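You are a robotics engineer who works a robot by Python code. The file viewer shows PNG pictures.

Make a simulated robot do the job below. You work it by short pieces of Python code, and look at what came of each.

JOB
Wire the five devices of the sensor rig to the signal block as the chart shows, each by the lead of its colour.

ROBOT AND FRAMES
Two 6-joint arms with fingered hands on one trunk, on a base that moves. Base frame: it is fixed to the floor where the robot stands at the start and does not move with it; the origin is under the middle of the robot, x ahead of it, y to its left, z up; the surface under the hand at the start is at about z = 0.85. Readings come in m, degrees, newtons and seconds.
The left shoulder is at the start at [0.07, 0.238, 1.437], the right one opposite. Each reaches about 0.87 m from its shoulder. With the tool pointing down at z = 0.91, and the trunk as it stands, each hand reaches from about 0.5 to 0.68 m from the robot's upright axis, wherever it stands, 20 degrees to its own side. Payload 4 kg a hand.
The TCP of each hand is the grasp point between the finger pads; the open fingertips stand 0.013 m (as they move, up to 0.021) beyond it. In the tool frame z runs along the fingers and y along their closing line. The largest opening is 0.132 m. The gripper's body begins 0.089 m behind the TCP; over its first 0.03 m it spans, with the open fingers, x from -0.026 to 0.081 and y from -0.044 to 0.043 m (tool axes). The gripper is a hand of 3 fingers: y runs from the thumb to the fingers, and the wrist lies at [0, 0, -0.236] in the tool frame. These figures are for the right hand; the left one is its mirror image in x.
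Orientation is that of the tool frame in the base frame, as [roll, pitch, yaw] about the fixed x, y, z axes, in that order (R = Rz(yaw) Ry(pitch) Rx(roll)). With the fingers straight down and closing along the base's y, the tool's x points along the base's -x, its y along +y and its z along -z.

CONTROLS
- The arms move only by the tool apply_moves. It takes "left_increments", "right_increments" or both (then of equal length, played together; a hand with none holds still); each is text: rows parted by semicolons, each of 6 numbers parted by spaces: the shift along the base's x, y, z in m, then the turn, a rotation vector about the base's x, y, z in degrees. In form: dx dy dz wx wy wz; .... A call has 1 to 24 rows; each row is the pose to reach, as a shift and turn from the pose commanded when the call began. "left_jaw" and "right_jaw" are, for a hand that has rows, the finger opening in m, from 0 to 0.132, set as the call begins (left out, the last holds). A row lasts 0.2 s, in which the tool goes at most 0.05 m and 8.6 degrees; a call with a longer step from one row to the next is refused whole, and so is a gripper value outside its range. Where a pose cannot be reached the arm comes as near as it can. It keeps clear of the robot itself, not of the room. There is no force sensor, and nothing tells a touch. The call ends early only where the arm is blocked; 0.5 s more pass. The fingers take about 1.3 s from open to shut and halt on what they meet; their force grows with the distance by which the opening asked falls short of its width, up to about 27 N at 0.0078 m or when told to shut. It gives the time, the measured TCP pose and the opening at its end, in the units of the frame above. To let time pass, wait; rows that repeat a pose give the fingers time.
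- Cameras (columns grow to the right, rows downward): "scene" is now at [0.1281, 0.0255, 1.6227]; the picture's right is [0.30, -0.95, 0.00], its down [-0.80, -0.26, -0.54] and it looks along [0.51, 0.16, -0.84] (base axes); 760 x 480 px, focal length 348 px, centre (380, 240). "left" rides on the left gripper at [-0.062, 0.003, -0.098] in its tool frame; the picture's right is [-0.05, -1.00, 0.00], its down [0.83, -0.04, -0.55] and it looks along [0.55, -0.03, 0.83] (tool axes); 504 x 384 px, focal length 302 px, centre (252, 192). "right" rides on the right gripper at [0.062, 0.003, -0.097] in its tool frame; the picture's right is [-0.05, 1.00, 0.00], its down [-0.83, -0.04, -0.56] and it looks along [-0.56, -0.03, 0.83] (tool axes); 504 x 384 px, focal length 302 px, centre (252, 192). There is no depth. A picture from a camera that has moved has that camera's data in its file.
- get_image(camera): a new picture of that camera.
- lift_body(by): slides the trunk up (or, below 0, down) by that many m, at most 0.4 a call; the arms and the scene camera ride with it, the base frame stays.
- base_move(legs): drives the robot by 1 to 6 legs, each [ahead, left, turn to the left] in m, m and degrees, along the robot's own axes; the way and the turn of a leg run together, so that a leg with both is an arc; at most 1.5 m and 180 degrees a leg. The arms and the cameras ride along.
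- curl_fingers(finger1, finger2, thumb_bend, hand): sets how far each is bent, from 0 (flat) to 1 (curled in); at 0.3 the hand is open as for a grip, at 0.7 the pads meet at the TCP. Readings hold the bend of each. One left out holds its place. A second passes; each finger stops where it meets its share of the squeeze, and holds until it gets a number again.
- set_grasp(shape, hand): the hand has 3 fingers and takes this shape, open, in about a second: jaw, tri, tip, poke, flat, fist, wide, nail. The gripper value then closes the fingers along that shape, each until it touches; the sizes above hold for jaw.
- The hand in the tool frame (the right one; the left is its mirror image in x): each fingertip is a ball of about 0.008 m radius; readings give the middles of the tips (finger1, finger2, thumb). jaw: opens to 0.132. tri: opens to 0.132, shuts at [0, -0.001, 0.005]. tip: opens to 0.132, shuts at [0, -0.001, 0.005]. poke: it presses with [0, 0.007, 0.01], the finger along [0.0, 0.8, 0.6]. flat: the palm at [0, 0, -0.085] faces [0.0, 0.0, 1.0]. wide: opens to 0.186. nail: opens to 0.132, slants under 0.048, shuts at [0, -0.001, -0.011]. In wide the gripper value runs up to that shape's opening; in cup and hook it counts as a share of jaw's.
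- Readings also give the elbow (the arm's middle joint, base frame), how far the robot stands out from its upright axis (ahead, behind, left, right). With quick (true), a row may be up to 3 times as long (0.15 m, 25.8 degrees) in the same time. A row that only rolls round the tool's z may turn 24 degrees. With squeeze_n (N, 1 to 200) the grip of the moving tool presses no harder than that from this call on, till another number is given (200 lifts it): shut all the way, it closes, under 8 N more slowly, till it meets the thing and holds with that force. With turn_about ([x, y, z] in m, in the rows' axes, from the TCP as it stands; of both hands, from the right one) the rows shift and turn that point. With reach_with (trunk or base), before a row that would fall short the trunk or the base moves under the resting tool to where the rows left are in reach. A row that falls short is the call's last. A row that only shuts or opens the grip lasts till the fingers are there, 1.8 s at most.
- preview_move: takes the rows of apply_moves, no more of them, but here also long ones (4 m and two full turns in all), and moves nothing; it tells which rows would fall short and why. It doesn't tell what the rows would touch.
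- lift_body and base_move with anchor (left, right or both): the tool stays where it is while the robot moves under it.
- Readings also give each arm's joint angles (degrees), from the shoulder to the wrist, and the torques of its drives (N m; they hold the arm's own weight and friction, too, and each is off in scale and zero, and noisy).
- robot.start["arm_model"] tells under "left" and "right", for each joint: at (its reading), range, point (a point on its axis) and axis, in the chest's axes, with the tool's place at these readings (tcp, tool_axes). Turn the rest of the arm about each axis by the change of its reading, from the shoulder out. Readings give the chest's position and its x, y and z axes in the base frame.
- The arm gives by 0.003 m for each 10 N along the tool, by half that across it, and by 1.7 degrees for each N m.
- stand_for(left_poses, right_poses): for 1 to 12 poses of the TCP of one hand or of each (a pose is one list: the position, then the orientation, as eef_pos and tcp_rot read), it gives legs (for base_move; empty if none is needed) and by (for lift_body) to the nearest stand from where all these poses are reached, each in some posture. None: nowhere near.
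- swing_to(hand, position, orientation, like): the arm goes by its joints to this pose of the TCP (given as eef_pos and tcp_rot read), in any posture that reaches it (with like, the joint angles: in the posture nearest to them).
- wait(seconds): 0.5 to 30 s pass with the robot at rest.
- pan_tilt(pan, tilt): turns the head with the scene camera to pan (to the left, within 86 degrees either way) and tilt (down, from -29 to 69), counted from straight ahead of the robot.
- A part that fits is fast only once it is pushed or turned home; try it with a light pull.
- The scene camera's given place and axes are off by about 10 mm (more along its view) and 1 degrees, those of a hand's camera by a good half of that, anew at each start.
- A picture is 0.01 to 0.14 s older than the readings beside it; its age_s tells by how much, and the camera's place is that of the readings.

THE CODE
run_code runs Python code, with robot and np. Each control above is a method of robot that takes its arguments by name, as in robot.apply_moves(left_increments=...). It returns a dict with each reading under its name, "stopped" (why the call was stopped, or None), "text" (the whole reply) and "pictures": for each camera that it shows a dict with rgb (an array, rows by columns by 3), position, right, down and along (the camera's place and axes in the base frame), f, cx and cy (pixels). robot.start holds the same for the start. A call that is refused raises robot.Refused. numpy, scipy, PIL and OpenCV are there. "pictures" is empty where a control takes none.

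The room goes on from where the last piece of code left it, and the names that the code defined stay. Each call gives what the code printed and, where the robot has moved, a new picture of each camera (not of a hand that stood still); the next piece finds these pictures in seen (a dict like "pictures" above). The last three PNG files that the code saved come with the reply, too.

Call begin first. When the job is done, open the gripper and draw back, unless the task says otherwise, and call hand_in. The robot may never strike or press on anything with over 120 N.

Request:
begin()

```text
The code runs in /workdir/runs/start0.
time: 0.0
left_eef_pos: [0.4092, 0.467, 1.1913]
left_tcp_rot: [-179.9, 0.0, 180.0]
left_opening: 0.132
left_shape: jaw
left_bend: [0.3, 0.3, 0.3]
left_fingertips: [[-0.0128, 0.0737, 0.005], [0.0116, 0.0742, 0.0055], [0.0002, -0.0746, 0.0038]]
left_joint angles: [5.4, 80.4, 0.0, 111.8, -97.0, 98.5, -68.3]
left_joint torques: [7.5, 13.4, -0.67, 3.17, 0.09, -0.31, -0.08]
left_elbow: [0.1077, 0.5538, 1.3854]
right_eef_pos: [0.544, -0.2369, 1.0313]
right_tcp_rot: [-179.8, 0.0, 180.0]
right_opening: 0.1321
right_shape: jaw
right_bend: [0.3, 0.3, 0.3]
right_fingertips: [[0.0109, 0.0738, 0.0054], [-0.0115, 0.0743, 0.0046], [-0.0001, -0.0756, 0.0046]]
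right_joint angles: [27.0, 0.0, 0.0, 87.5, 0.0, -114.5, -90.0]
right_joint torques: [13.96, -1.09, 0.53, 4.37, 0.16, -0.01, -0.03]
right_elbow: [0.2425, -0.2401, 1.1659]
trunk travel left (down, up): [-0.882, 0.057]
robot x, y, heading: [-0.0012, -0.0021, 0.1]
stands out: [0.583, 0.235, 0.624, 0.322]
chest position: [0.0037, 0.0016, 1.4359]
chest axes: [[1.0, 0.0, -0.0023], [0.0, 1.0, -0.0011], [0.0023, 0.0011, 1.0]]
head pan, tilt: [17.7, 57.1]
at 0 s; pictures: scene, right, left
```

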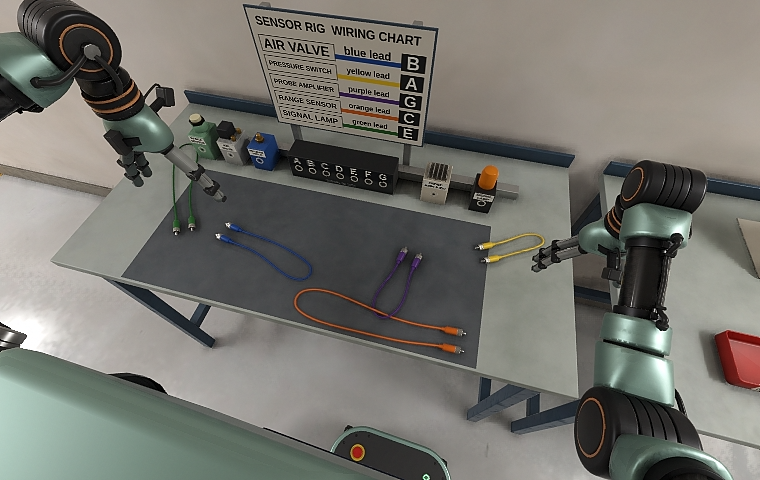

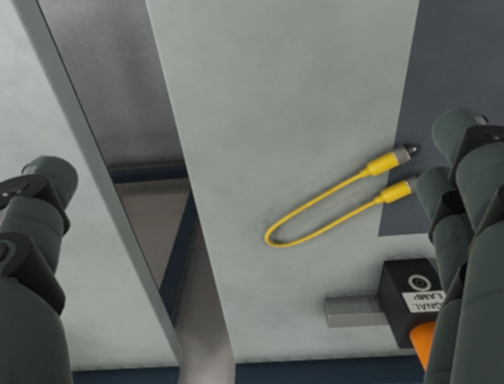

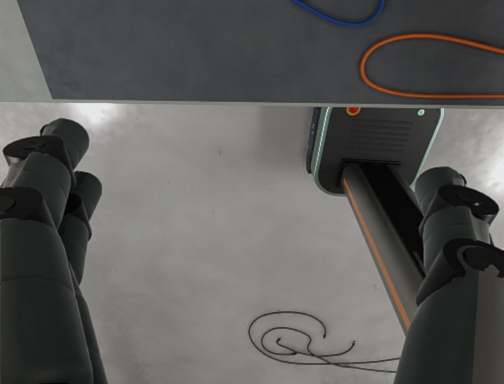

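```python
from PIL import Image
import cv2, json
print(robot.start.keys())
print(robot.start['arm_model'])
for k,v in robot.start['pictures'].items():
    print(k,{a:b for a,b in v.items() if a!='rgb'})
im=robot.start['pictures']['scene']['rgb']
Image.fromarray(im[0:230,160:540]).resize((1520,920),Image.LANCZOS).save('a.png')
Image.fromarray(im[180:390,140:580]).resize((1540,735),Image.LANCZOS).save('b.png')
```

```text
dict_keys(['stopped', 'text', 'time', 'left_eef_pos', 'left_tcp_rot', 'left_opening', 'left_shape', 'left_bend', 'left_fingertips', 'left_joint angles', 'left_joint torques', 'left_elbow', 'right_eef_pos', 'right_tcp_rot', 'right_opening', 'right_shape', 'right_bend', 'right_fingertips', 'right_joint angles', 'right_joint torques', 'right_elbow', 'trunk travel left (down, up)', 'robot x, y, heading', 'stands out', 'chest position', 'chest axes', 'head pan, tilt', 'pictures', 'arm_model'])
{'left': {'at': [5.4, 80.37, 0.0, 111.79, -96.99, 98.53, -68.28], 'range': [[-66.0, 170.0], [-23.0, 147.0], [0.0, 0.0], [2.0, 144.0], [-164.0, 164.0], [-115.0, 115.0], [-172.0, 172.0]], 'point': [[0.0667, 0.1663, 0.0008], [0.0667, 0.2361, 0.0009], [0.0682, 0.3309, -0.0151], [0.1016, 0.5522, -0.0493], [0.2058, 0.5426, -0.0376], [0.4028, 0.4641, -0.0052], [0.403, 0.4641, -0.0602]], 'axis': [[0.0, -1.0, -0.0011], [0.9953, -0.0001, 0.0964], [0.0, 0.0, 0.0], [0.095, -0.1662, -0.9815], [-0.9182, 0.3661, -0.1509], [0.37, 0.929, 0.0024], [-0.0034, -0.0013, 1.0]], 'slides': [False, False, False, False, False, False, False], 'tcp': [0.4036, 0.4644, -0.2416], 'tool_axes': [[-1.0, 0.0, -0.0034], [0.0, 1.0, 0.0013], [0.0034, 0.0013, -1.0]]}, 'right': {'at': [27.0, 0.01, 0.0, 87.55, 0.01, -114.47, -89.99], 'range': [[-66.0, 170.0], [-23.0, 147.0], [0.0, 0.0], [2.0, 144.0], [-164.0, 164.0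], [-115.0, 115.0], [-172.0, 172.0]], 'point': [[0.0667, -0.1694, 0.0004], [0.0667, -0.2392, 0.0003], [0.1105, -0.2392, -0.0852], [0.2395, -0.239, -0.2713], [0.3437, -0.239, -0.2563], [0.5386, -0.2391, -0.1667], [0.5388, -0.2391, -0.2217]], 'axis': [[0.0, -1.0, -0.0011], [-0.8899, 0.0005, -0.4561], [0.0, 0.0, 0.0], [-0.0001, -1.0, -0.0009], [0.9086, -0.0005, 0.4176], [0.0, -1.0, -0.0011], [0.0037, 0.0011, -1.0]], 'slides': [False, False, False, False, False, False, False], 'tcp': [0.5395, -0.2389, -0.4031], 'tool_axes': [[-1.0, 0.0002, -0.0037], [0.0002, 1.0, 0.0011], [0.0037, 0.0011, -1.0]]}}
scene {'position': array([0.1281, 0.0255, 1.6227]), 'right': array([ 3.044e-01, -9.525e-01,  3.000e-04]), 'down': array([-0.8014, -0.2563, -0.5405]), 'along': array([ 0.5149,  0.1643, -0.8414]), 'f': 347.6, 'cx': 380.0, 'cy': 240.0, 'age_s': 0.022}
right {'position': array([ 0.4804, -0.2341,  1.129 ]), 'right': array([ 5.170e-02,  9.986e-01, -9.000e-04]), 'down': array([ 0.831 , -0.0425,  0.5546]), 'along': array([ 0.5538, -0.0294, -0.8321]), 'f': 302.1, 'cx': 252.0, 'cy': 192.0, 'age_s': 0.044}
left {'position': array([0.471 , 0.4701, 1.2884]), 'right': array([ 5.090e-02, -9.987e-01, -2.000e-04]), 'down': array([-0.8306, -0.0425,  0.5552]), 'along': array([-0.5545, -0.028 , -0.8317]), 'f': 302.1, 'cx': 252.0, 'cy': 192.0, 'age_s': 0.036}
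at 0 s; pictures: a.png, b.png
```

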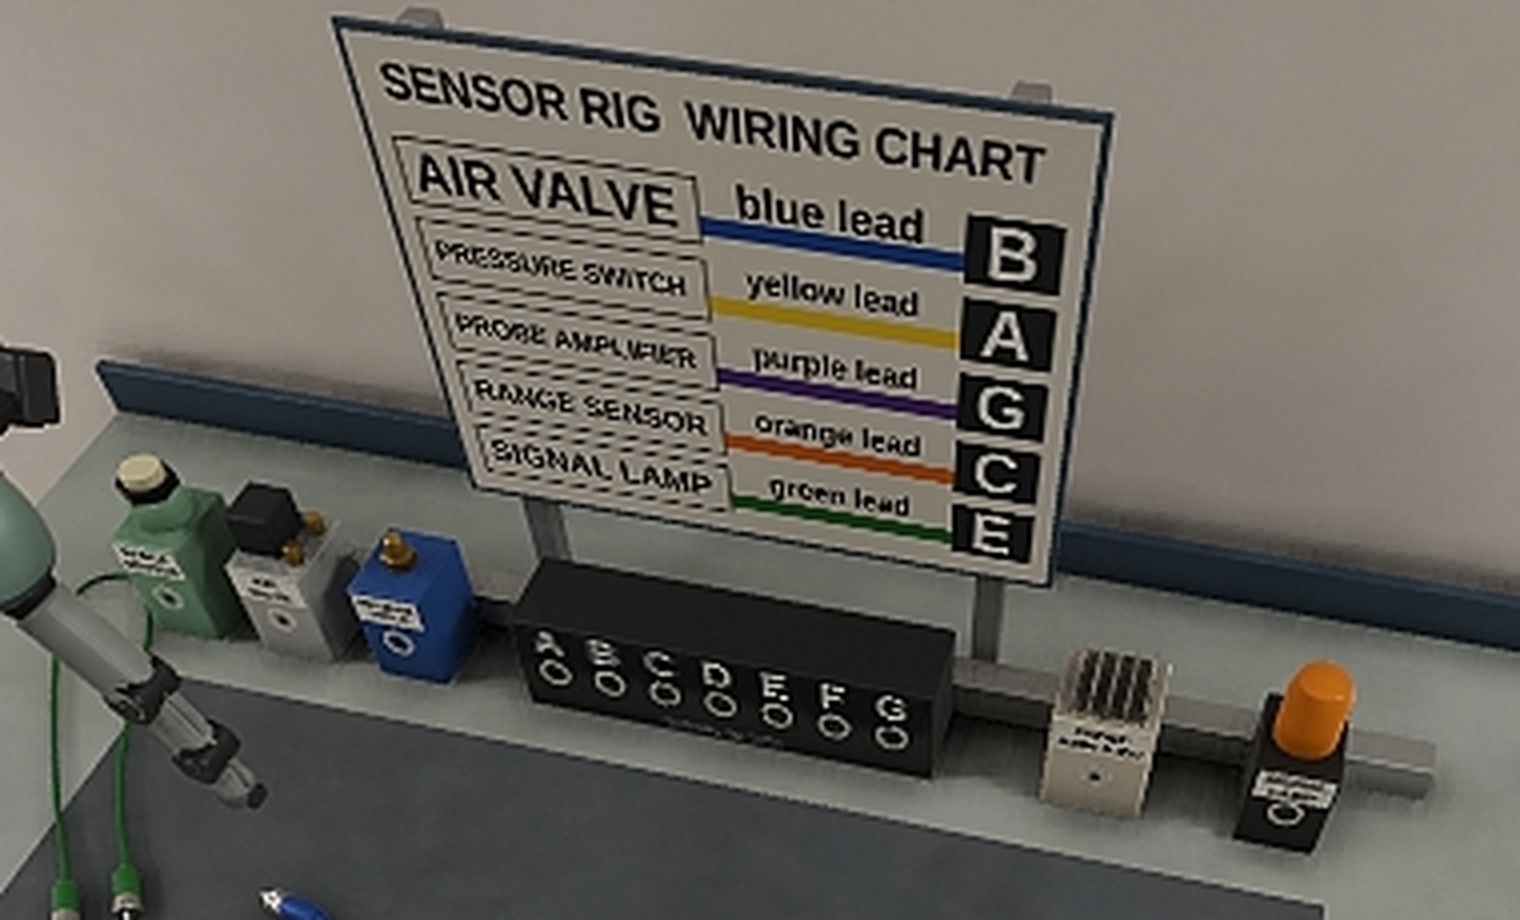

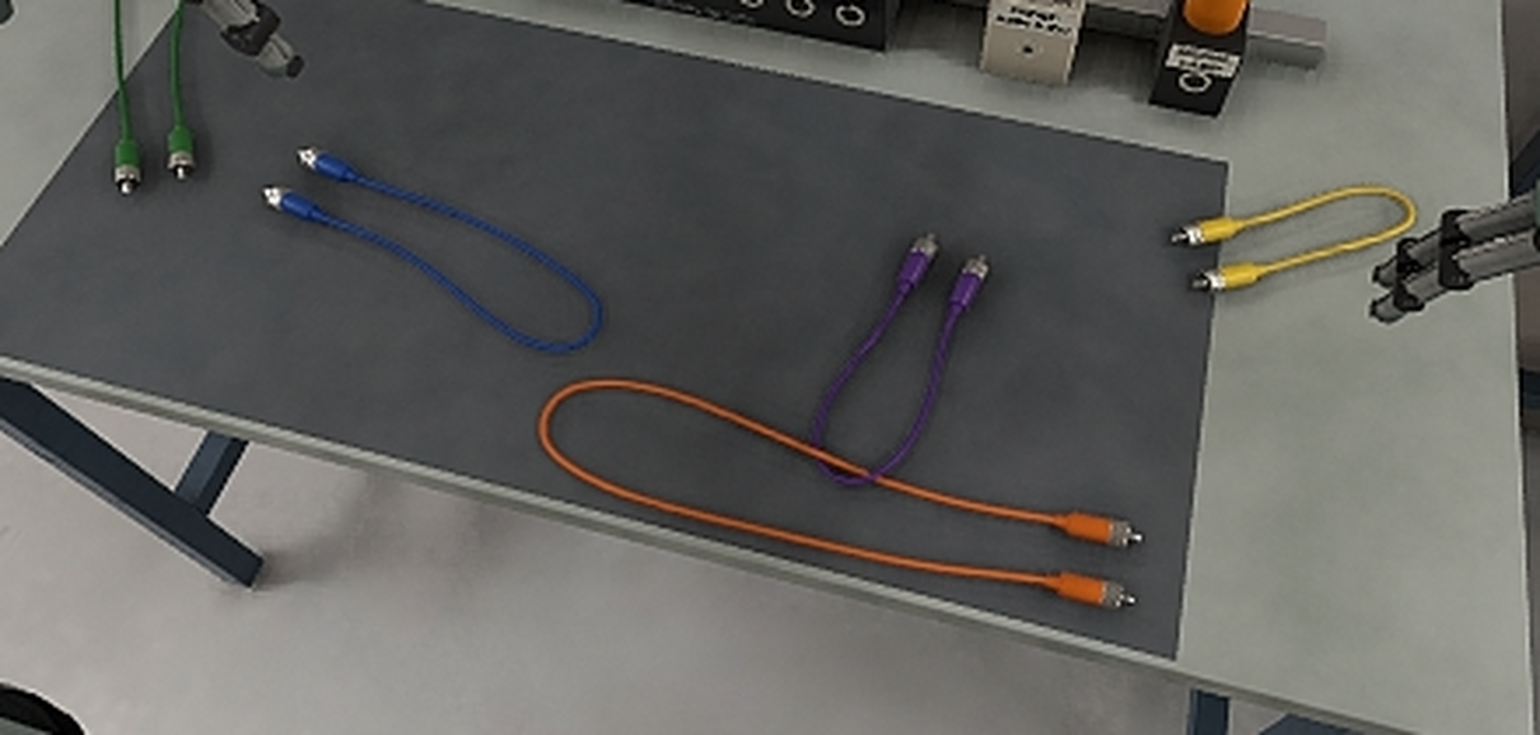

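```python
from scipy.spatial.transform import Rotation as Rot
np.set_printoptions(precision=4,suppress=True,linewidth=160)
def ray(c,u,v):
    d=c['along']+c['right']*(u-c['cx'])/c['f']+c['down']*(v-c['cy'])/c['f']
    return np.array(c['position']),d/np.linalg.norm(d)
def bp(c,u,v,z=0.85,ax=2):
    o,d=ray(c,u,v); return o+d*(z-o[ax])/d[ax]
def proj(c,p):
    d=np.array(p)-c['position']; w=d@c['along']
    return np.array([c['cx']+c['f']*(d@c['right'])/w,c['cy']+c['f']*(d@c['down'])/w])
def tri(obs):
    A=np.zeros((3,3));b=np.zeros(3)
    for c,u,v in obs:
        o,d=ray(c,u,v);M=np.eye(3)-np.outer(d,d);A+=M;b+=M@o
    p=np.linalg.solve(A,b)
    return p,[np.round(proj(c,p)-[u,v],1) for c,u,v in obs]
def crop(c,box,s,name):
    im=c['rgb'] if isinstance(c,dict) else c
    x0,y0,x1,y1=box
    Image.fromarray(im[y0:y1,x0:x1]).resize((int((x1-x0)*s),int((y1-y0)*s)),Image.BICUBIC).save(name)
S0=robot.start['pictures']['scene'];R0=robot.start['pictures']['right']
for n,(u,v) in dict(tFL=(51,261),tFR=(578,398),tBR=(569,165),tBL=(189,104),blockL=(293,175),blockR=(393,194),lampL=(469,209),lampR=(488,212),ampL=(421,200),ampR=(445,203),pressL=(252,168),pressR=(271,171),valveL=(227,163),valveR=(243,165),rangeL=(199,158),rangeR=(215,160),
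   g1=(176,232),g2=(192,228),b1=(226,224),b2=(217,236),p1=(406,248),p2=(420,254),y1=(475,247),y2=(481,261),o1=(466,333),o2=(464,351),matBR=(491,226),matFR=(475,368)).items():
    print(n,bp(S0,u,v))
print(tri([(S0,475.5,247.5),(R0,425,183)]),tri([(S0,481,261),(R0,415,149)]),tri([(S0,491,226),(R0,378,236)]),tri([(S0,481.5,203),(R0,419,283)]))
crop(R0,(250,100,504,384),4,'a.png')
```

```text
tFL [0.2857 0.9537 0.85  ]
tFR [ 0.3585 -0.3262  0.85  ]
tBR [ 1.0381 -0.2926  0.85  ]
tBL [0.9389 0.9918 0.85  ]
blockL [0.7423 0.4958 0.85  ]
blockR [0.7628 0.1887 0.85  ]
lampL [ 0.7753 -0.0298  0.85  ]
lampR [ 0.781 -0.082  0.85 ]
ampL [0.7658 0.1063 0.85  ]
ampR [0.7759 0.0388 0.85  ]
pressL [0.7305 0.6272 0.85  ]
pressR [0.737  0.5663 0.85  ]
valveL [0.7259 0.711  0.85  ]
valveR [0.7334 0.6597 0.85  ]
rangeL [0.7183 0.8054 0.85  ]
rangeR [0.7259 0.7532 0.85  ]
g1 [0.4587 0.7051 0.85  ]
g2 [0.483  0.6718 0.85  ]
b1 [0.5226 0.5914 0.85  ]
b2 [0.4809 0.5934 0.85  ]
p1 [0.598  0.1044 0.85  ]
p2 [0.5915 0.0652 0.85  ]
y1 [ 0.6558 -0.0662  0.85  ]
y2 [ 0.6187 -0.0876  0.85  ]
o1 [ 0.4226 -0.0842  0.85  ]
o2 [ 0.3815 -0.0871  0.85  ]
matBR [ 0.7357 -0.0966  0.85  ]
matFR [ 0.3531 -0.1159  0.85  ]
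(array([ 0.6497, -0.0662,  0.8643]), [array([ 0.4, -1.5]), array([-0.3, -3.9])]) (array([ 0.6125, -0.0854,  0.8642]), [array([ 0.1, -0.9]), array([-0.4, -2.4])]) (array([ 0.7321, -0.0959,  0.856 ]), [array([ 0.1, -0.3]), array([ 0.1, -0.8])]) (array([ 0.7699, -0.0555,  0.8954]), [array([ 0.4, -0.6]), array([ 0.3, -1.6])])
at 0 s; pictures: a.png
```

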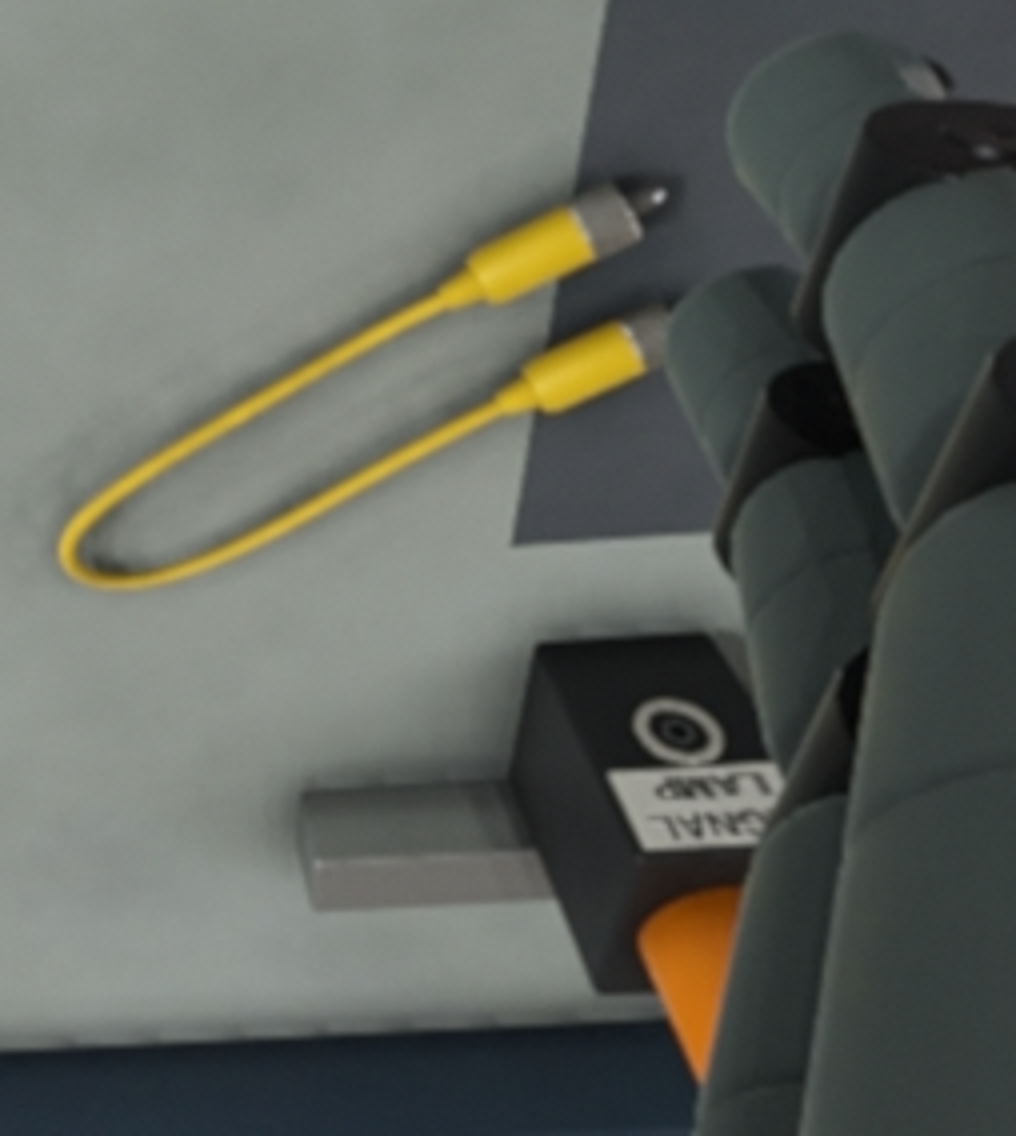

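```python
for n,(u,v,z) in dict(legL=(213,346,0),legR=(468,417,0),legR2=(513,432,0),baseF=(390,430,0.25),baseF2=(390,430,0.3)).items(): print(n,bp(S0,u,v,z))
L0=robot.start['pictures']['left']
print(tri([(S0,358,452),(L0,352,110)]),tri([(S0,426,477),(L0,421,112)]))
ST=dict(robot.start)
def upd(r):
    for k,v in r.items():
        if k not in('pictures',): ST[k]=v
    return r
def pos(h): return np.array(ST[h+'_eef_pos'],float)
def rot(h): return Rot.from_euler('xyz',ST[h+'_tcp_rot'],degrees=True)
def ori(h,psi,tilt=0,roll=0):
    # psi: heading of the side away from the camera; tilt>0: fingers point forward
    base=Rot.from_euler('xyz',[180,0,180 if h=='right' else 0],degrees=True)
    return Rot.from_euler('z',psi,degrees=True)*Rot.from_euler('y',-tilt,degrees=True)*Rot.from_euler('x',roll,degrees=True)*base
def rows_to(h,p,R=None,step=0.04,astep=7.5,rv=None):
    dp=np.array(p,float)-pos(h)
    if rv is None: rv=np.zeros(3) if R is None else (R*rot(h).inv()).as_rotvec(degrees=True)
    n=int(max(1,np.ceil(np.linalg.norm(dp)/step),np.ceil(np.linalg.norm(rv)/astep)))
    return [np.r_[dp,rv]*(i+1)/n for i in range(n)]
def fmt(rows): return '; '.join(' '.join('%.5f'%x for x in r) for r in rows)
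def show(h):
    print(h,'t',ST['time'],'pos',pos(h),'rot',ST[h+'_tcp_rot'],'open',ST[h+'_opening'],'q',ST[h+'_joint angles'])
def mv(h,p,R=None,step=0.04,astep=7.5,jaw=None,quiet=False,rv=None,**kw):
    rows=rows_to(h,p,R,step,astep,rv)
    while True:
        part=rows[:24]
        a={h+'_increments':fmt(part)}
        if jaw is not None: a[h+'_jaw']=jaw
        r=upd(robot.apply_moves(**a,**kw))
        if r['stopped']: print('STOPPED',r['stopped']);break
        if len(rows)<=24: break
        rows=[x-part[-1] for x in rows[24:]]
    if not quiet: show(h)
    return r
def prev(h,p,R=None,rv=None):
    rows=rows_to(h,p,R,0.1,20,rv)
    print(robot.preview_move(**{h+'_increments':fmt(rows)})['text'])
def snap(cam):
    r=robot.get_image(camera=cam); upd(r)
    c=dict(r['pictures'][cam])
    if cam!='scene': c['tp']=pos(cam);c['tR']=rot(cam);c['h']=cam
    return c
r=robot.get_image(camera='right');print(r.keys());print(r['text'])
print(robot.stand_for(right_poses=[[0.72,0.3,0.895,180,0,183],[0.75,-0.056,0.895,180,0,183],[0.55,0.08,0.86,180,0,170]])['text'])
```

```text
legL [0.3285 0.9023 0.    ]
legR [ 0.3953 -0.2758  0.    ]
legR2 [ 0.3968 -0.461   0.    ]
baseF [0.2315 0.0216 0.25  ]
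baseF2 [0.2277 0.0218 0.3   ]
(array([0.1382, 0.104 , 0.2477]), [array([ 0.7, -0.5]), array([-0.6,  0.6])]) (array([ 0.1434, -0.1322,  0.2573]), [array([ 1.5, -1.5]), array([-1.6,  1.4])])
dict_keys(['stopped', 'text', 'taken', 'pictures'])
taken
legs: [[0.225, 0.225, 0.0], [0.0, 0.0, 30.0]]
by: 0.0
at 0 s; pictures: scene
```

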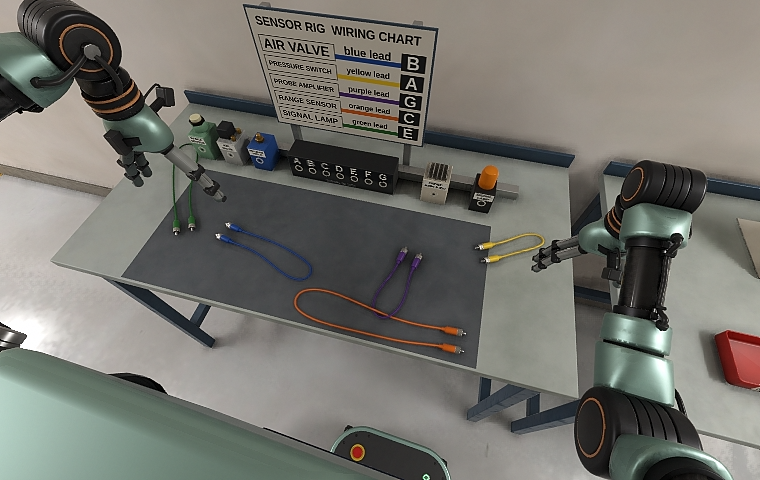

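```python
from scipy.optimize import least_squares
AM=robot.start['arm_model']
def fk(h,q,full=False):
    m=AM[h];R=np.eye(3);t=np.zeros(3);pts=[]
    for i in range(7):
        a=np.array(m['axis'][i]);p=np.array(m['point'][i])
        pts.append(R@p+t)
        if np.linalg.norm(a)<.5: continue
        Ri=Rot.from_rotvec(a/np.linalg.norm(a)*np.radians(q[i]-m['at'][i])).as_matrix()
        t=R@(p-Ri@p)+t;R=R@Ri
    P=R@np.array(m['tcp'])+t; T=R@np.array(m['tool_axes']).T
    return (P,T,pts) if full else (P,T)
IDX=[0,1,3,4,5,6]
def ik(h,p,R,base=(0,0,0),cz=1.436,q0=None,n=12):
    Rb=Rot.from_euler('z',base[2],degrees=True)
    pc=Rb.inv().apply(np.array(p)-[base[0],base[1],cz])-[0.005,0.004,0];Rc=(Rb.inv()*R).as_matrix()
    rg=np.array(AM[h]['range'])[IDX]
    def f(x):
        q=np.zeros(7);q[IDX]=x;P,T=fk(h,q)
        return np.r_[(P-pc),0.2*Rot.from_matrix(T@Rc.T).as_rotvec()]
    out=[];rs=np.random.RandomState(0)
    starts=[np.array(q0)[IDX]] if q0 is not None else [rs.uniform(rg[:,0],rg[:,1]) for _ in range(n)]
    for s in starts:
        r=least_squares(f,np.clip(s,rg[:,0]+.1,rg[:,1]-.1),bounds=(rg[:,0],rg[:,1]),max_nfev=60,x_scale=50)
        if np.linalg.norm(r.fun)<1e-3 and not any(np.abs(r.x-o).max()<2 for o in out): out.append(r.x)
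    return [np.round(o) for o in out]
import time
t0=time.time()
qr=ST['right_joint angles']
for cz in (1.436,1.33,1.25):
  for bx in (0.08,0.14):
    print('cz',cz,'bx',bx)
    for p,psi in [([0.73,0.3,0.895],3),([0.745,-0.056,0.895],3),([0.57,0.08,0.86],-10),([0.42,-0.06,0.86],-85)]:
        print('   ',p,ik('right',p,ori('right',psi),(bx,0.35,3),cz,q0=qr))
print(time.time()-t0)
```

```text
cz 1.436 bx 0.08
    [0.73, 0.3, 0.895] []
    [0.745, -0.056, 0.895] []
    [0.57, 0.08, 0.86] [array([ 11.,   8.,  78.,   8., -89., -79.])]
    [0.42, -0.06, 0.86] [array([-20.,  39.,  98.,  37., -77.,   3.])]
cz 1.436 bx 0.14
    [0.73, 0.3, 0.895] [array([ 39., -15.,  40., -12., -80., -78.])]
    [0.745, -0.056, 0.895] [array([  43.,   20.,   31.,   15.,  -76., -107.])]
    [0.57, 0.08, 0.86] [array([ -1.,  10.,  91.,  10., -91., -77.])]
    [0.42, -0.06, 0.86] [array([-33.,  46., 106.,  40., -69.,  10.])]
cz 1.33 bx 0.08
    [0.73, 0.3, 0.895] [array([ 54., -15.,  33.,  -9., -88., -78.])]
    [0.745, -0.056, 0.895] [array([  64.,   19.,   14.,    8.,  -79., -109.])]
    [0.57, 0.08, 0.86] [array([  12.,   11.,   96.,   11., -108.,  -76.])]
    [0.42, -0.06, 0.86] [array([-28.,  65., 115.,  56., -75.,  22.])]
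cz 1.33 bx 0.14
    [0.73, 0.3, 0.895] [array([  36.,  -18.,   63.,  -15., -100.,  -82.])]
    [0.745, -0.056, 0.895] [array([  38.,   23.,   58.,   18.,  -98., -102.])]
    [0.57, 0.08, 0.86] [array([   1.,   13.,  109.,   14., -109.,  -73.])]
    [0.42, -0.06, 0.86] []
cz 1.25 bx 0.08
    [0.73, 0.3, 0.895] [array([  54.,  -16.,   48.,  -10., -102.,  -79.])]
    [0.745, -0.056, 0.895] [array([  57.,   21.,   40.,   11.,  -99., -106.])]
    [0.57, 0.08, 0.86] []
    [0.42, -0.06, 0.86] []
cz 1.25 bx 0.14
    [0.73, 0.3, 0.895] [array([  40.,  -20.,   72.,  -17., -112.,  -83.])]
    [0.745, -0.056, 0.895] [array([  41.,   25.,   67.,   20., -110., -100.])]
    [0.57, 0.08, 0.86] []
    [0.42, -0.06, 0.86] []
1.1778359413146973
at 0 s; pictures: none, as the robot has not moved
```

```python
mv('right',[0.47,-0.237,1.05])
r=upd(robot.base_move(legs=[[0.03,0.33,0],[0.10,0,3]]));print(r['text'])
r=upd(robot.pan_tilt(pan=0,tilt=55))
```

```text
right t 1.3 pos [ 0.534  -0.2376  1.0349] rot [180.0, 0.3, -180.0] open 0.1321 q [25.3, 0.2, 0.0, 90.6, 0.2, -115.4, -90.0]
time: 4.9
left_eef_pos: [0.5128, 0.8224, 1.1907]
left_tcp_rot: [-180.0, -0.2, -176.8]
left_opening: 0.132
left_shape: jaw
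left_bend: [0.3, 0.3, 0.3]
left_fingertips: [[-0.0128, 0.0737, 0.005], [0.0116, 0.0742, 0.0055], [0.0002, -0.0746, 0.0038]]
left_joint angles: [5.2, 80.7, 0.0, 111.9, -96.7, 98.3, -68.2]
left_joint torques: [7.23, 13.47, -0.47, 3.22, 0.16, -0.38, -0.06]
left_elbow: [0.2025, 0.8928, 1.3873]
right_eef_pos: [0.6779, 0.125, 1.031]
right_tcp_rot: [179.9, 0.2, -176.8]
right_opening: 0.1321
right_shape: jaw
right_bend: [0.3, 0.3, 0.3]
right_fingertips: [[0.0109, 0.0738, 0.0054], [-0.0115, 0.0743, 0.0046], [-0.0001, -0.0756, 0.0046]]
right_joint angles: [25.2, 0.2, 0.0, 90.6, 0.2, -115.4, -90.0]
right_joint torques: [13.42, -0.34, 1.27, 3.95, 0.19, -0.06, -0.06]
right_elbow: [0.3744, 0.1083, 1.1571]
trunk travel left (down, up): [-0.882, 0.058]
robot x, y, heading: [0.1275, 0.3311, 3.2]
stands out: [0.574, 0.253, 0.624, 0.323]
chest position: [0.134, 0.3351, 1.4365]
chest axes: [[0.9985, 0.0555, -0.0034], [-0.0555, 0.9985, -0.0012], [0.0033, 0.0014, 1.0]]
head pan, tilt: [17.7, 57.1]
at 6 s; pictures: scene, right, left
```

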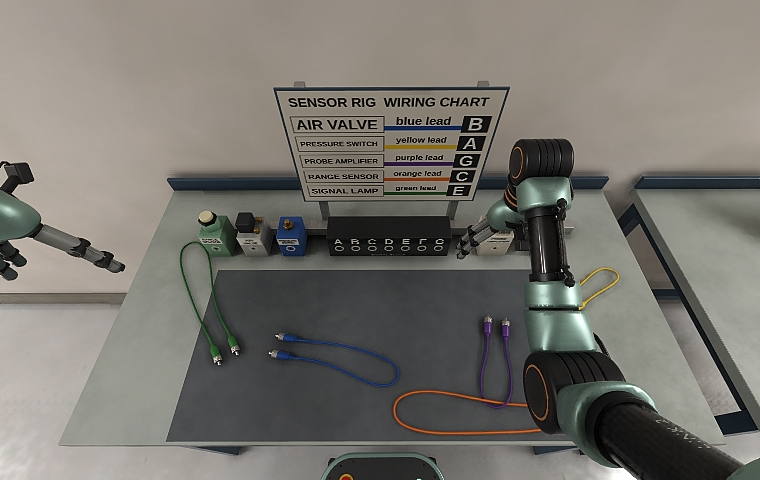

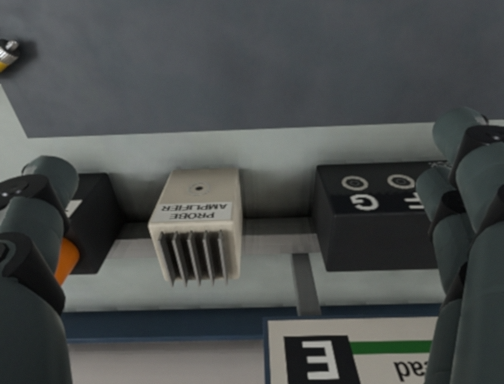

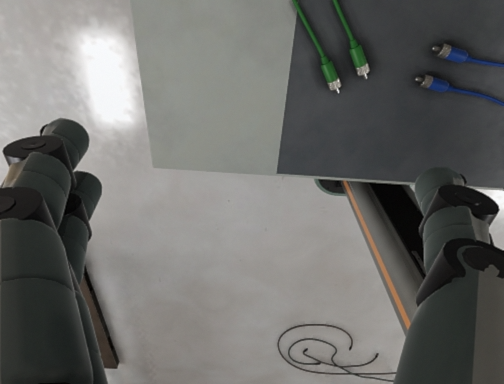

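```python
def mv(h,p,R=None,step=0.04,astep=7.5,jaw=None,quiet=False,rv=None,**kw):
    rows=rows_to(h,p,R,step,astep,rv)
    while True:
        part=rows[:24]
        a={h+'_increments':fmt(part)}
        if jaw is not None: a[h+'_jaw']=jaw
        r=upd(robot.apply_moves(**a,**kw))
        if r['stopped']: print('STOPPED',r['stopped']);break
        if len(rows)<=24: break
        rows=[x-part[-1] for x in rows[24:]]
    e=np.linalg.norm(pos(h)-np.array(p))
    if e>0.004: print('SHORT by',round(e,4),[l for l in r['text'].split('\n') if not l.startswith(('left_','right_','chest','head','stands','time'))])
    if not quiet: show(h)
    return r
def up(c): return np.ascontiguousarray(c['rgb'][::-1,::-1])
def sheet(cs,name,cols=3,s=1):
    ims=[up(c) if 'h' in c else c['rgb'] for c in cs]
    while len(ims)%cols: ims.append(ims[0]*0)
    im=np.vstack([np.hstack(ims[i:i+cols]) for i in range(0,len(ims),cols)])
    Image.fromarray(im).resize((int(im.shape[1]*s),int(im.shape[0]*s)),Image.BICUBIC).save(name)
VR=[]
for p,a in [([0.67,0.08,0.94],(3,0,0)),([0.67,0.22,0.93],(3,0,0)),([0.68,0.29,0.92],(3,30,0)),([0.66,0.22,0.94],(35,20,0)),([0.66,0.28,0.94],(-25,15,0)),([0.68,0.16,0.93],(3,35,0))]:
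    r=mv('right',p,ori('right',*a)); VR.append(snap('right'))
print(r['text'])
sheet(VR,'a.png')
```

```text
right t 7.2 pos [0.6687 0.0787 0.941 ] rot [-180.0, 0.0, -176.8] open 0.1321 q [20.0, 6.8, 0.0, 80.8, 6.6, -100.8, -91.1]
SHORT by 0.0146 ["right hand out of reach, approached as far as the arm can: row 4 (row 4: the arm would meet the robot's body; short by 0.015 m and 0.0 degrees)", "right joints allow a turn about the tool's z of: [260.0, -80.0]", 'trunk travel left (down, up): [-0.882, 0.058]', 'robot x, y, heading: [0.1272, 0.331, 3.2]']
right t 8.4 pos [0.6699 0.2054 0.9306] rot [-179.9, 0.0, -177.3] open 0.1321 q [21.7, -10.6, 0.0, 75.9, -9.9, -97.7, -86.9]
SHORT by 0.0859 ["right hand out of reach, approached as far as the arm can: row 1 (row 1: the arm would meet the robot's body; short by 0.017 m and 6.0 degrees)", "right joints allow a turn about the tool's z of: [260.0, -80.0]", 'trunk travel left (down, up): [-0.882, 0.058]', 'robot x, y, heading: [0.1272, 0.331, 3.2]']
right t 8.9 pos [0.6697 0.2054 0.9305] rot [-179.9, 0.0, -177.3] open 0.1321 q [21.6, -10.5, 0.0, 76.0, -9.9, -97.7, -86.9]
SHORT by 0.0202 ["right hand out of reach, approached as far as the arm can: row 1 (row 1: the arm would meet the robot's body; short by 0.003 m and 6.0 degrees)", "right joints allow a turn about the tool's z of: [260.0, -80.0]", 'trunk travel left (down, up): [-0.882, 0.058]', 'robot x, y, heading: [0.1272, 0.331, 3.2]']
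right t 9.2 pos [0.6697 0.2051 0.9305] rot [-179.8, 0.0, -176.9] open 0.1321 q [21.7, -10.5, 0.0, 75.9, -9.9, -97.7, -87.4]
SHORT by 0.0759 ["right hand out of reach, approached as far as the arm can: row 1 (row 1: the arm would meet the robot's body; short by 0.015 m and 6.0 degrees)", "right joints allow a turn about the tool's z of: [260.0, -80.0]", 'trunk travel left (down, up): [-0.882, 0.058]', 'robot x, y, heading: [0.1272, 0.331, 3.2]']
right t 9.4 pos [0.6697 0.2053 0.9306] rot [-179.9, -0.1, -176.9] open 0.1321 q [21.7, -10.6, 0.0, 75.9, -10.0, -97.7, -87.4]
SHORT by 0.0465 ["right hand out of reach, approached as far as the arm can: row 1 (row 1: the arm would meet the robot's body; short by 0.009 m and 7.0 degrees)", "right joints allow a turn about the tool's z of: [260.0, -80.0]", 'trunk travel left (down, up): [-0.882, 0.058]', 'robot x, y, heading: [0.1272, 0.331, 3.2]']
right t 9.7 pos [0.6698 0.2054 0.9307] rot [-179.9, 0.0, -176.9] open 0.1321 q [21.7, -10.6, 0.0, 75.9, -10.0, -97.7, -87.4]
time: 9.7
left_eef_pos: [0.5113, 0.8212, 1.1913]
left_tcp_rot: [-180.0, -0.2, -176.8]
left_opening: 0.132
left_shape: jaw
left_bend: [0.3, 0.3, 0.3]
left_fingertips: [[-0.0128, 0.0737, 0.005], [0.0116, 0.0742, 0.0055], [0.0002, -0.0746, 0.0038]]
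left_joint angles: [5.3, 80.4, 0.0, 111.8, -96.9, 98.5, -68.2]
left_joint torques: [7.74, 13.45, -0.57, 3.12, 0.06, -0.32, -0.06]
left_elbow: [0.2035, 0.8942, 1.3875]
right_eef_pos: [0.6698, 0.2054, 0.9307]
right_tcp_rot: [-179.9, 0.0, -176.9]
right_opening: 0.1321
right_shape: jaw
right_bend: [0.3, 0.3, 0.3]
right_fingertips: [[0.0109, 0.0738, 0.0054], [-0.0115, 0.0743, 0.0046], [-0.0001, -0.0756, 0.0046]]
right_joint angles: [21.7, -10.6, 0.0, 75.9, -10.0, -97.7, -87.4]
right_joint torques: [13.24, -3.1, 0.38, 4.44, 0.17, -0.06, -0.06]
right_elbow: [0.3523, 0.1685, 1.1529]
right hand out of reach, approached as far as the arm can: row 1 (row 1: the arm would meet the robot's body; short by 0.009 m and 7.0 degrees)
right joints allow a turn about the tool's z of: [260.0, -80.0]
trunk travel left (down, up): [-0.882, 0.058]
robot x, y, heading: [0.1272, 0.331, 3.2]
stands out: [0.571, 0.254, 0.624, 0.3]
chest position: [0.1313, 0.3342, 1.4351]
chest axes: [[0.9985, 0.0556, -0.0022], [-0.0556, 0.9985, -0.0013], [0.0022, 0.0015, 1.0]]
head pan, tilt: [-0.1, 55.1]
at 10 s; pictures: scene, right, a.png
```

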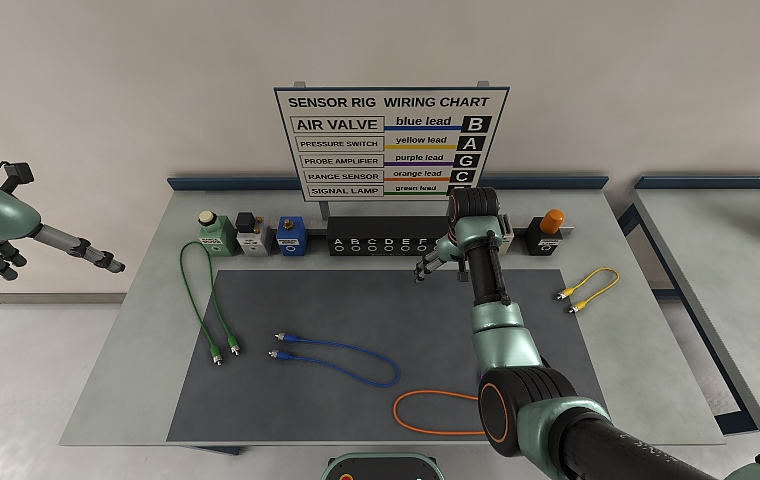

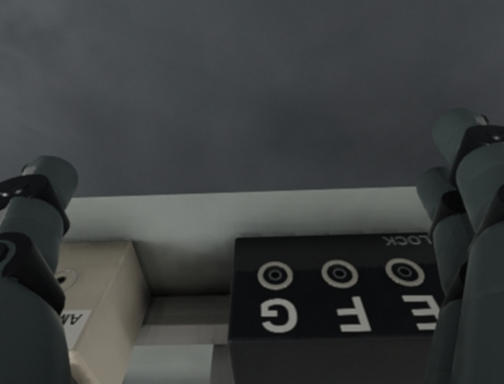

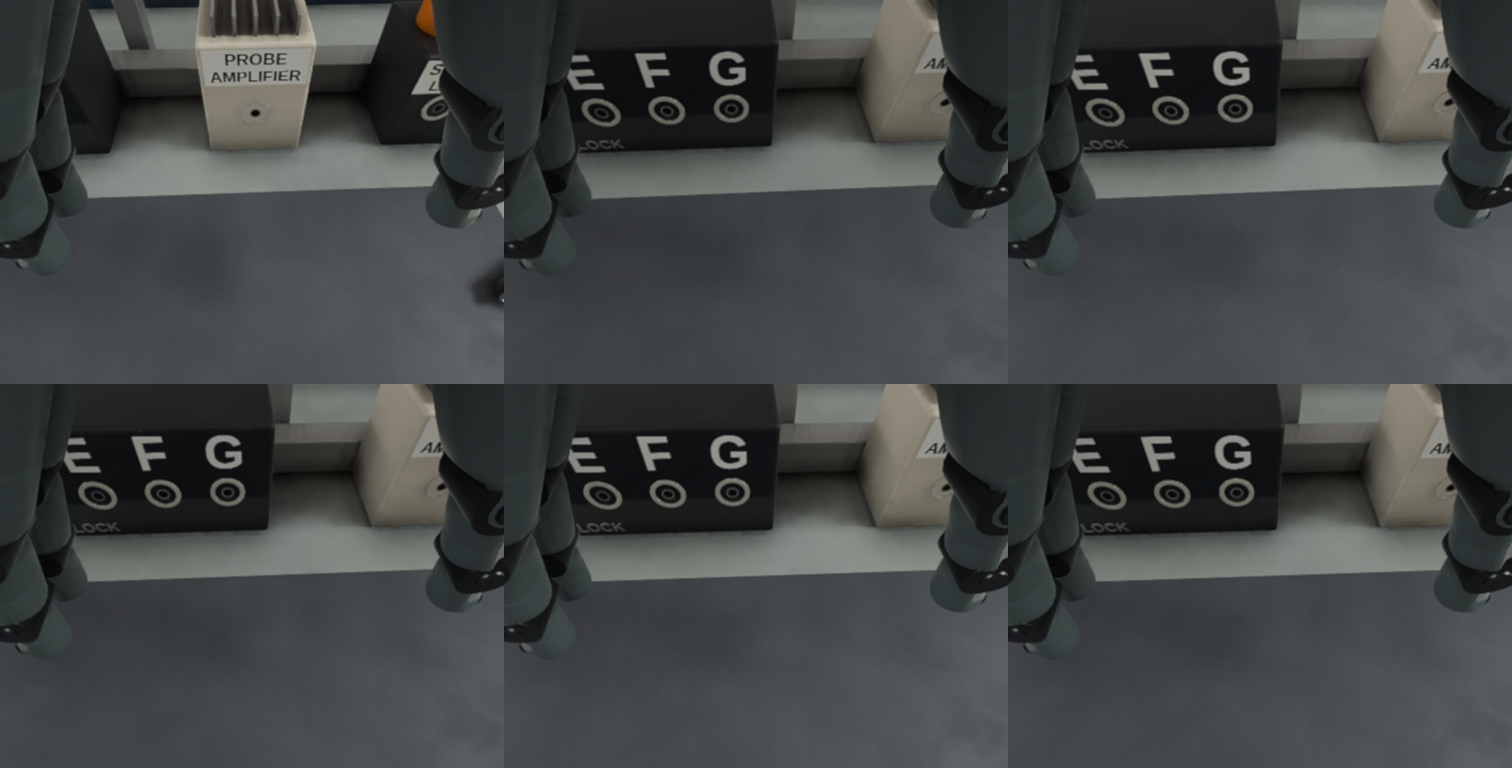

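```python
VR=VR[:2]
mv('right',[0.67,0.12,0.95],ori('right',3))
r=upd(robot.base_move(legs=[[0,0.2,0]]));print(ST['robot x, y, heading']);show('right')
for p,a in [([0.67,0.30,0.92],(3,0,0)),([0.68,0.33,0.92],(3,30,0)),([0.66,0.27,0.94],(35,20,0)),([0.66,0.30,0.94],(-25,15,0)),([0.70,0.25,0.90],(3,0,0)),([0.67,0.25,0.93],(3,10,20))]:
    r=mv('right',p,ori('right',*a)); VR.append(snap('right'))
sheet(VR[2:],'a.png')
```

```text
right t 10.8 pos [0.6694 0.1202 0.9514] rot [180.0, 0.0, -176.9] open 0.1321 q [20.6, 0.9, 0.0, 82.3, 0.9, -102.8, -90.1]
[0.1181, 0.5343, 3.0]
right t 12.9 pos [0.659  0.3258 0.9519] rot [-179.8, -0.1, -176.8] open 0.1321 q [20.5, 0.8, 0.0, 82.3, 0.7, -102.8, -90.1]
right t 14.0 pos [0.6687 0.2972 0.9179] rot [-179.9, -0.1, -176.8] open 0.1321 q [22.1, 4.2, 0.0, 74.0, 3.9, -96.1, -91.2]
right t 15.6 pos [0.6796 0.3284 0.9208] rot [179.9, 30.0, -177.1] open 0.1321 q [2.3, 0.0, 0.0, 94.7, -0.1, -66.9, -89.6]
right t 17.2 pos [0.6597 0.2713 0.9417] rot [179.8, 20.4, -144.9] open 0.1321 q [7.4, 17.5, 0.0, 92.6, 28.3, -82.3, -120.9]
right t 19.3 pos [0.6611 0.3011 0.9392] rot [180.0, 14.7, 154.8] open 0.1321 q [10.9, -0.1, 0.0, 91.9, -7.1, -89.7, -62.2]
right t 20.9 pos [0.6986 0.2487 0.8981] rot [179.9, 0.0, -177.1] open 0.1321 q [28.7, 9.3, 0.0, 59.6, 8.3, -88.5, -94.4]
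right t 22.0 pos [0.6716 0.2512 0.9305] rot [160.1, 10.1, -176.8] open 0.1322 q [16.0, 22.1, 0.0, 76.6, 42.0, -85.4, -96.9]
at 22 s; pictures: scene, right, left, a.png
```

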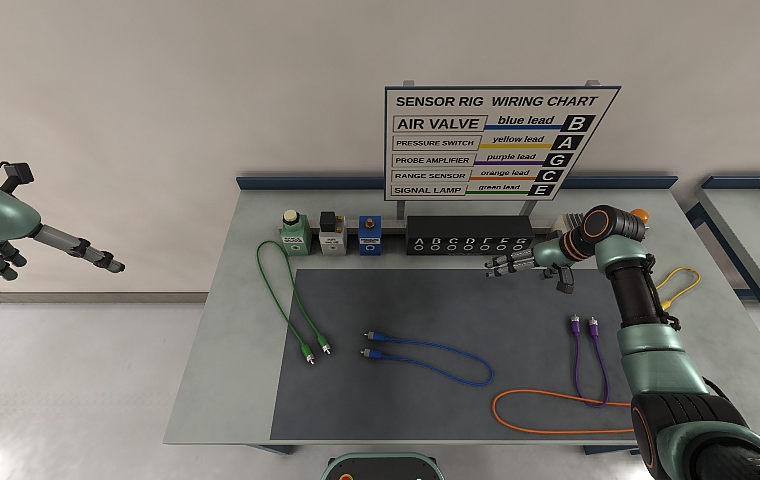

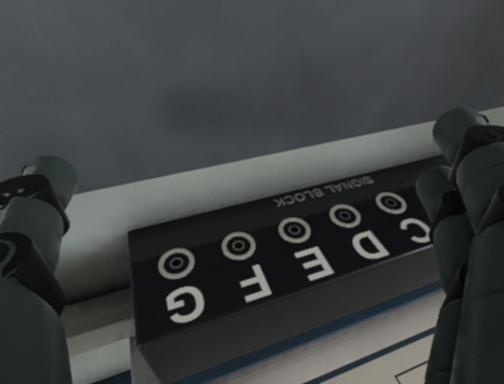

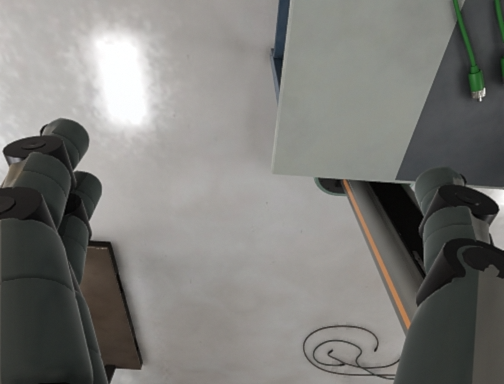

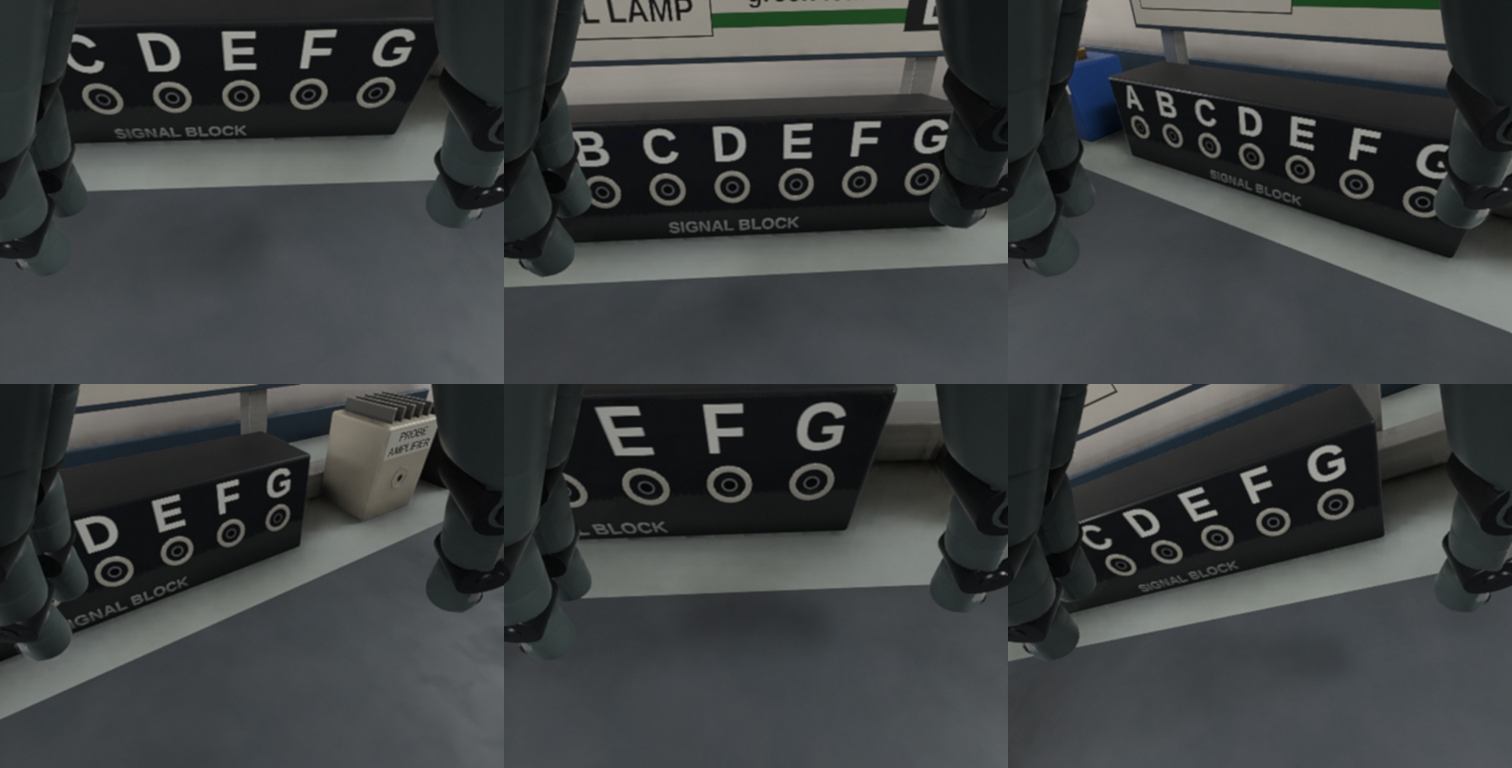

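```python
crop(up(VR[6]),(100,60,350,150),6,'a.png')
crop(up(VR[3]),(130,150,390,250),6,'b.png')
crop(up(VR[0]),(190,60,330,160),8,'c.png')
for c in VR:
    print(c['tR'].inv().apply(c['position']-c['tp']),c['tR'].inv().apply(c['right']),c['tR'].inv().apply(c['along']),c['age_s'])
```

```text
[ 0.0626  0.0022 -0.0967] [-0.0513  0.9987 -0.0021] [-0.5539 -0.0268  0.8322] 0.036
[ 0.0632  0.0016 -0.0982] [-0.053   0.9986 -0.0015] [-0.5544 -0.0282  0.8319] 0.024
[ 0.0632  0.0021 -0.0965] [-0.0488  0.9988 -0.0008] [-0.5549 -0.0265  0.8315] 0.049
[ 0.0617  0.0045 -0.0977] [-0.0535  0.9986 -0.    ] [-0.5541 -0.0297  0.8319] 0.023
[ 0.063   0.002  -0.0961] [-0.0528  0.9986  0.0014] [-0.555  -0.0304  0.8313] 0.046
[ 0.0626  0.0024 -0.0979] [-0.0521  0.9987  0.0015] [-0.5546 -0.0303  0.8316] 0.039
[ 0.0621  0.0013 -0.0979] [-0.0504  0.9987  0.0004] [-0.5546 -0.0283  0.8317] 0.029
[ 0.0623  0.0036 -0.098 ] [-0.0513  0.9987  0.0003] [-0.5547 -0.0287  0.8315] 0.051
at 22 s; pictures: a.png, b.png, c.png
```

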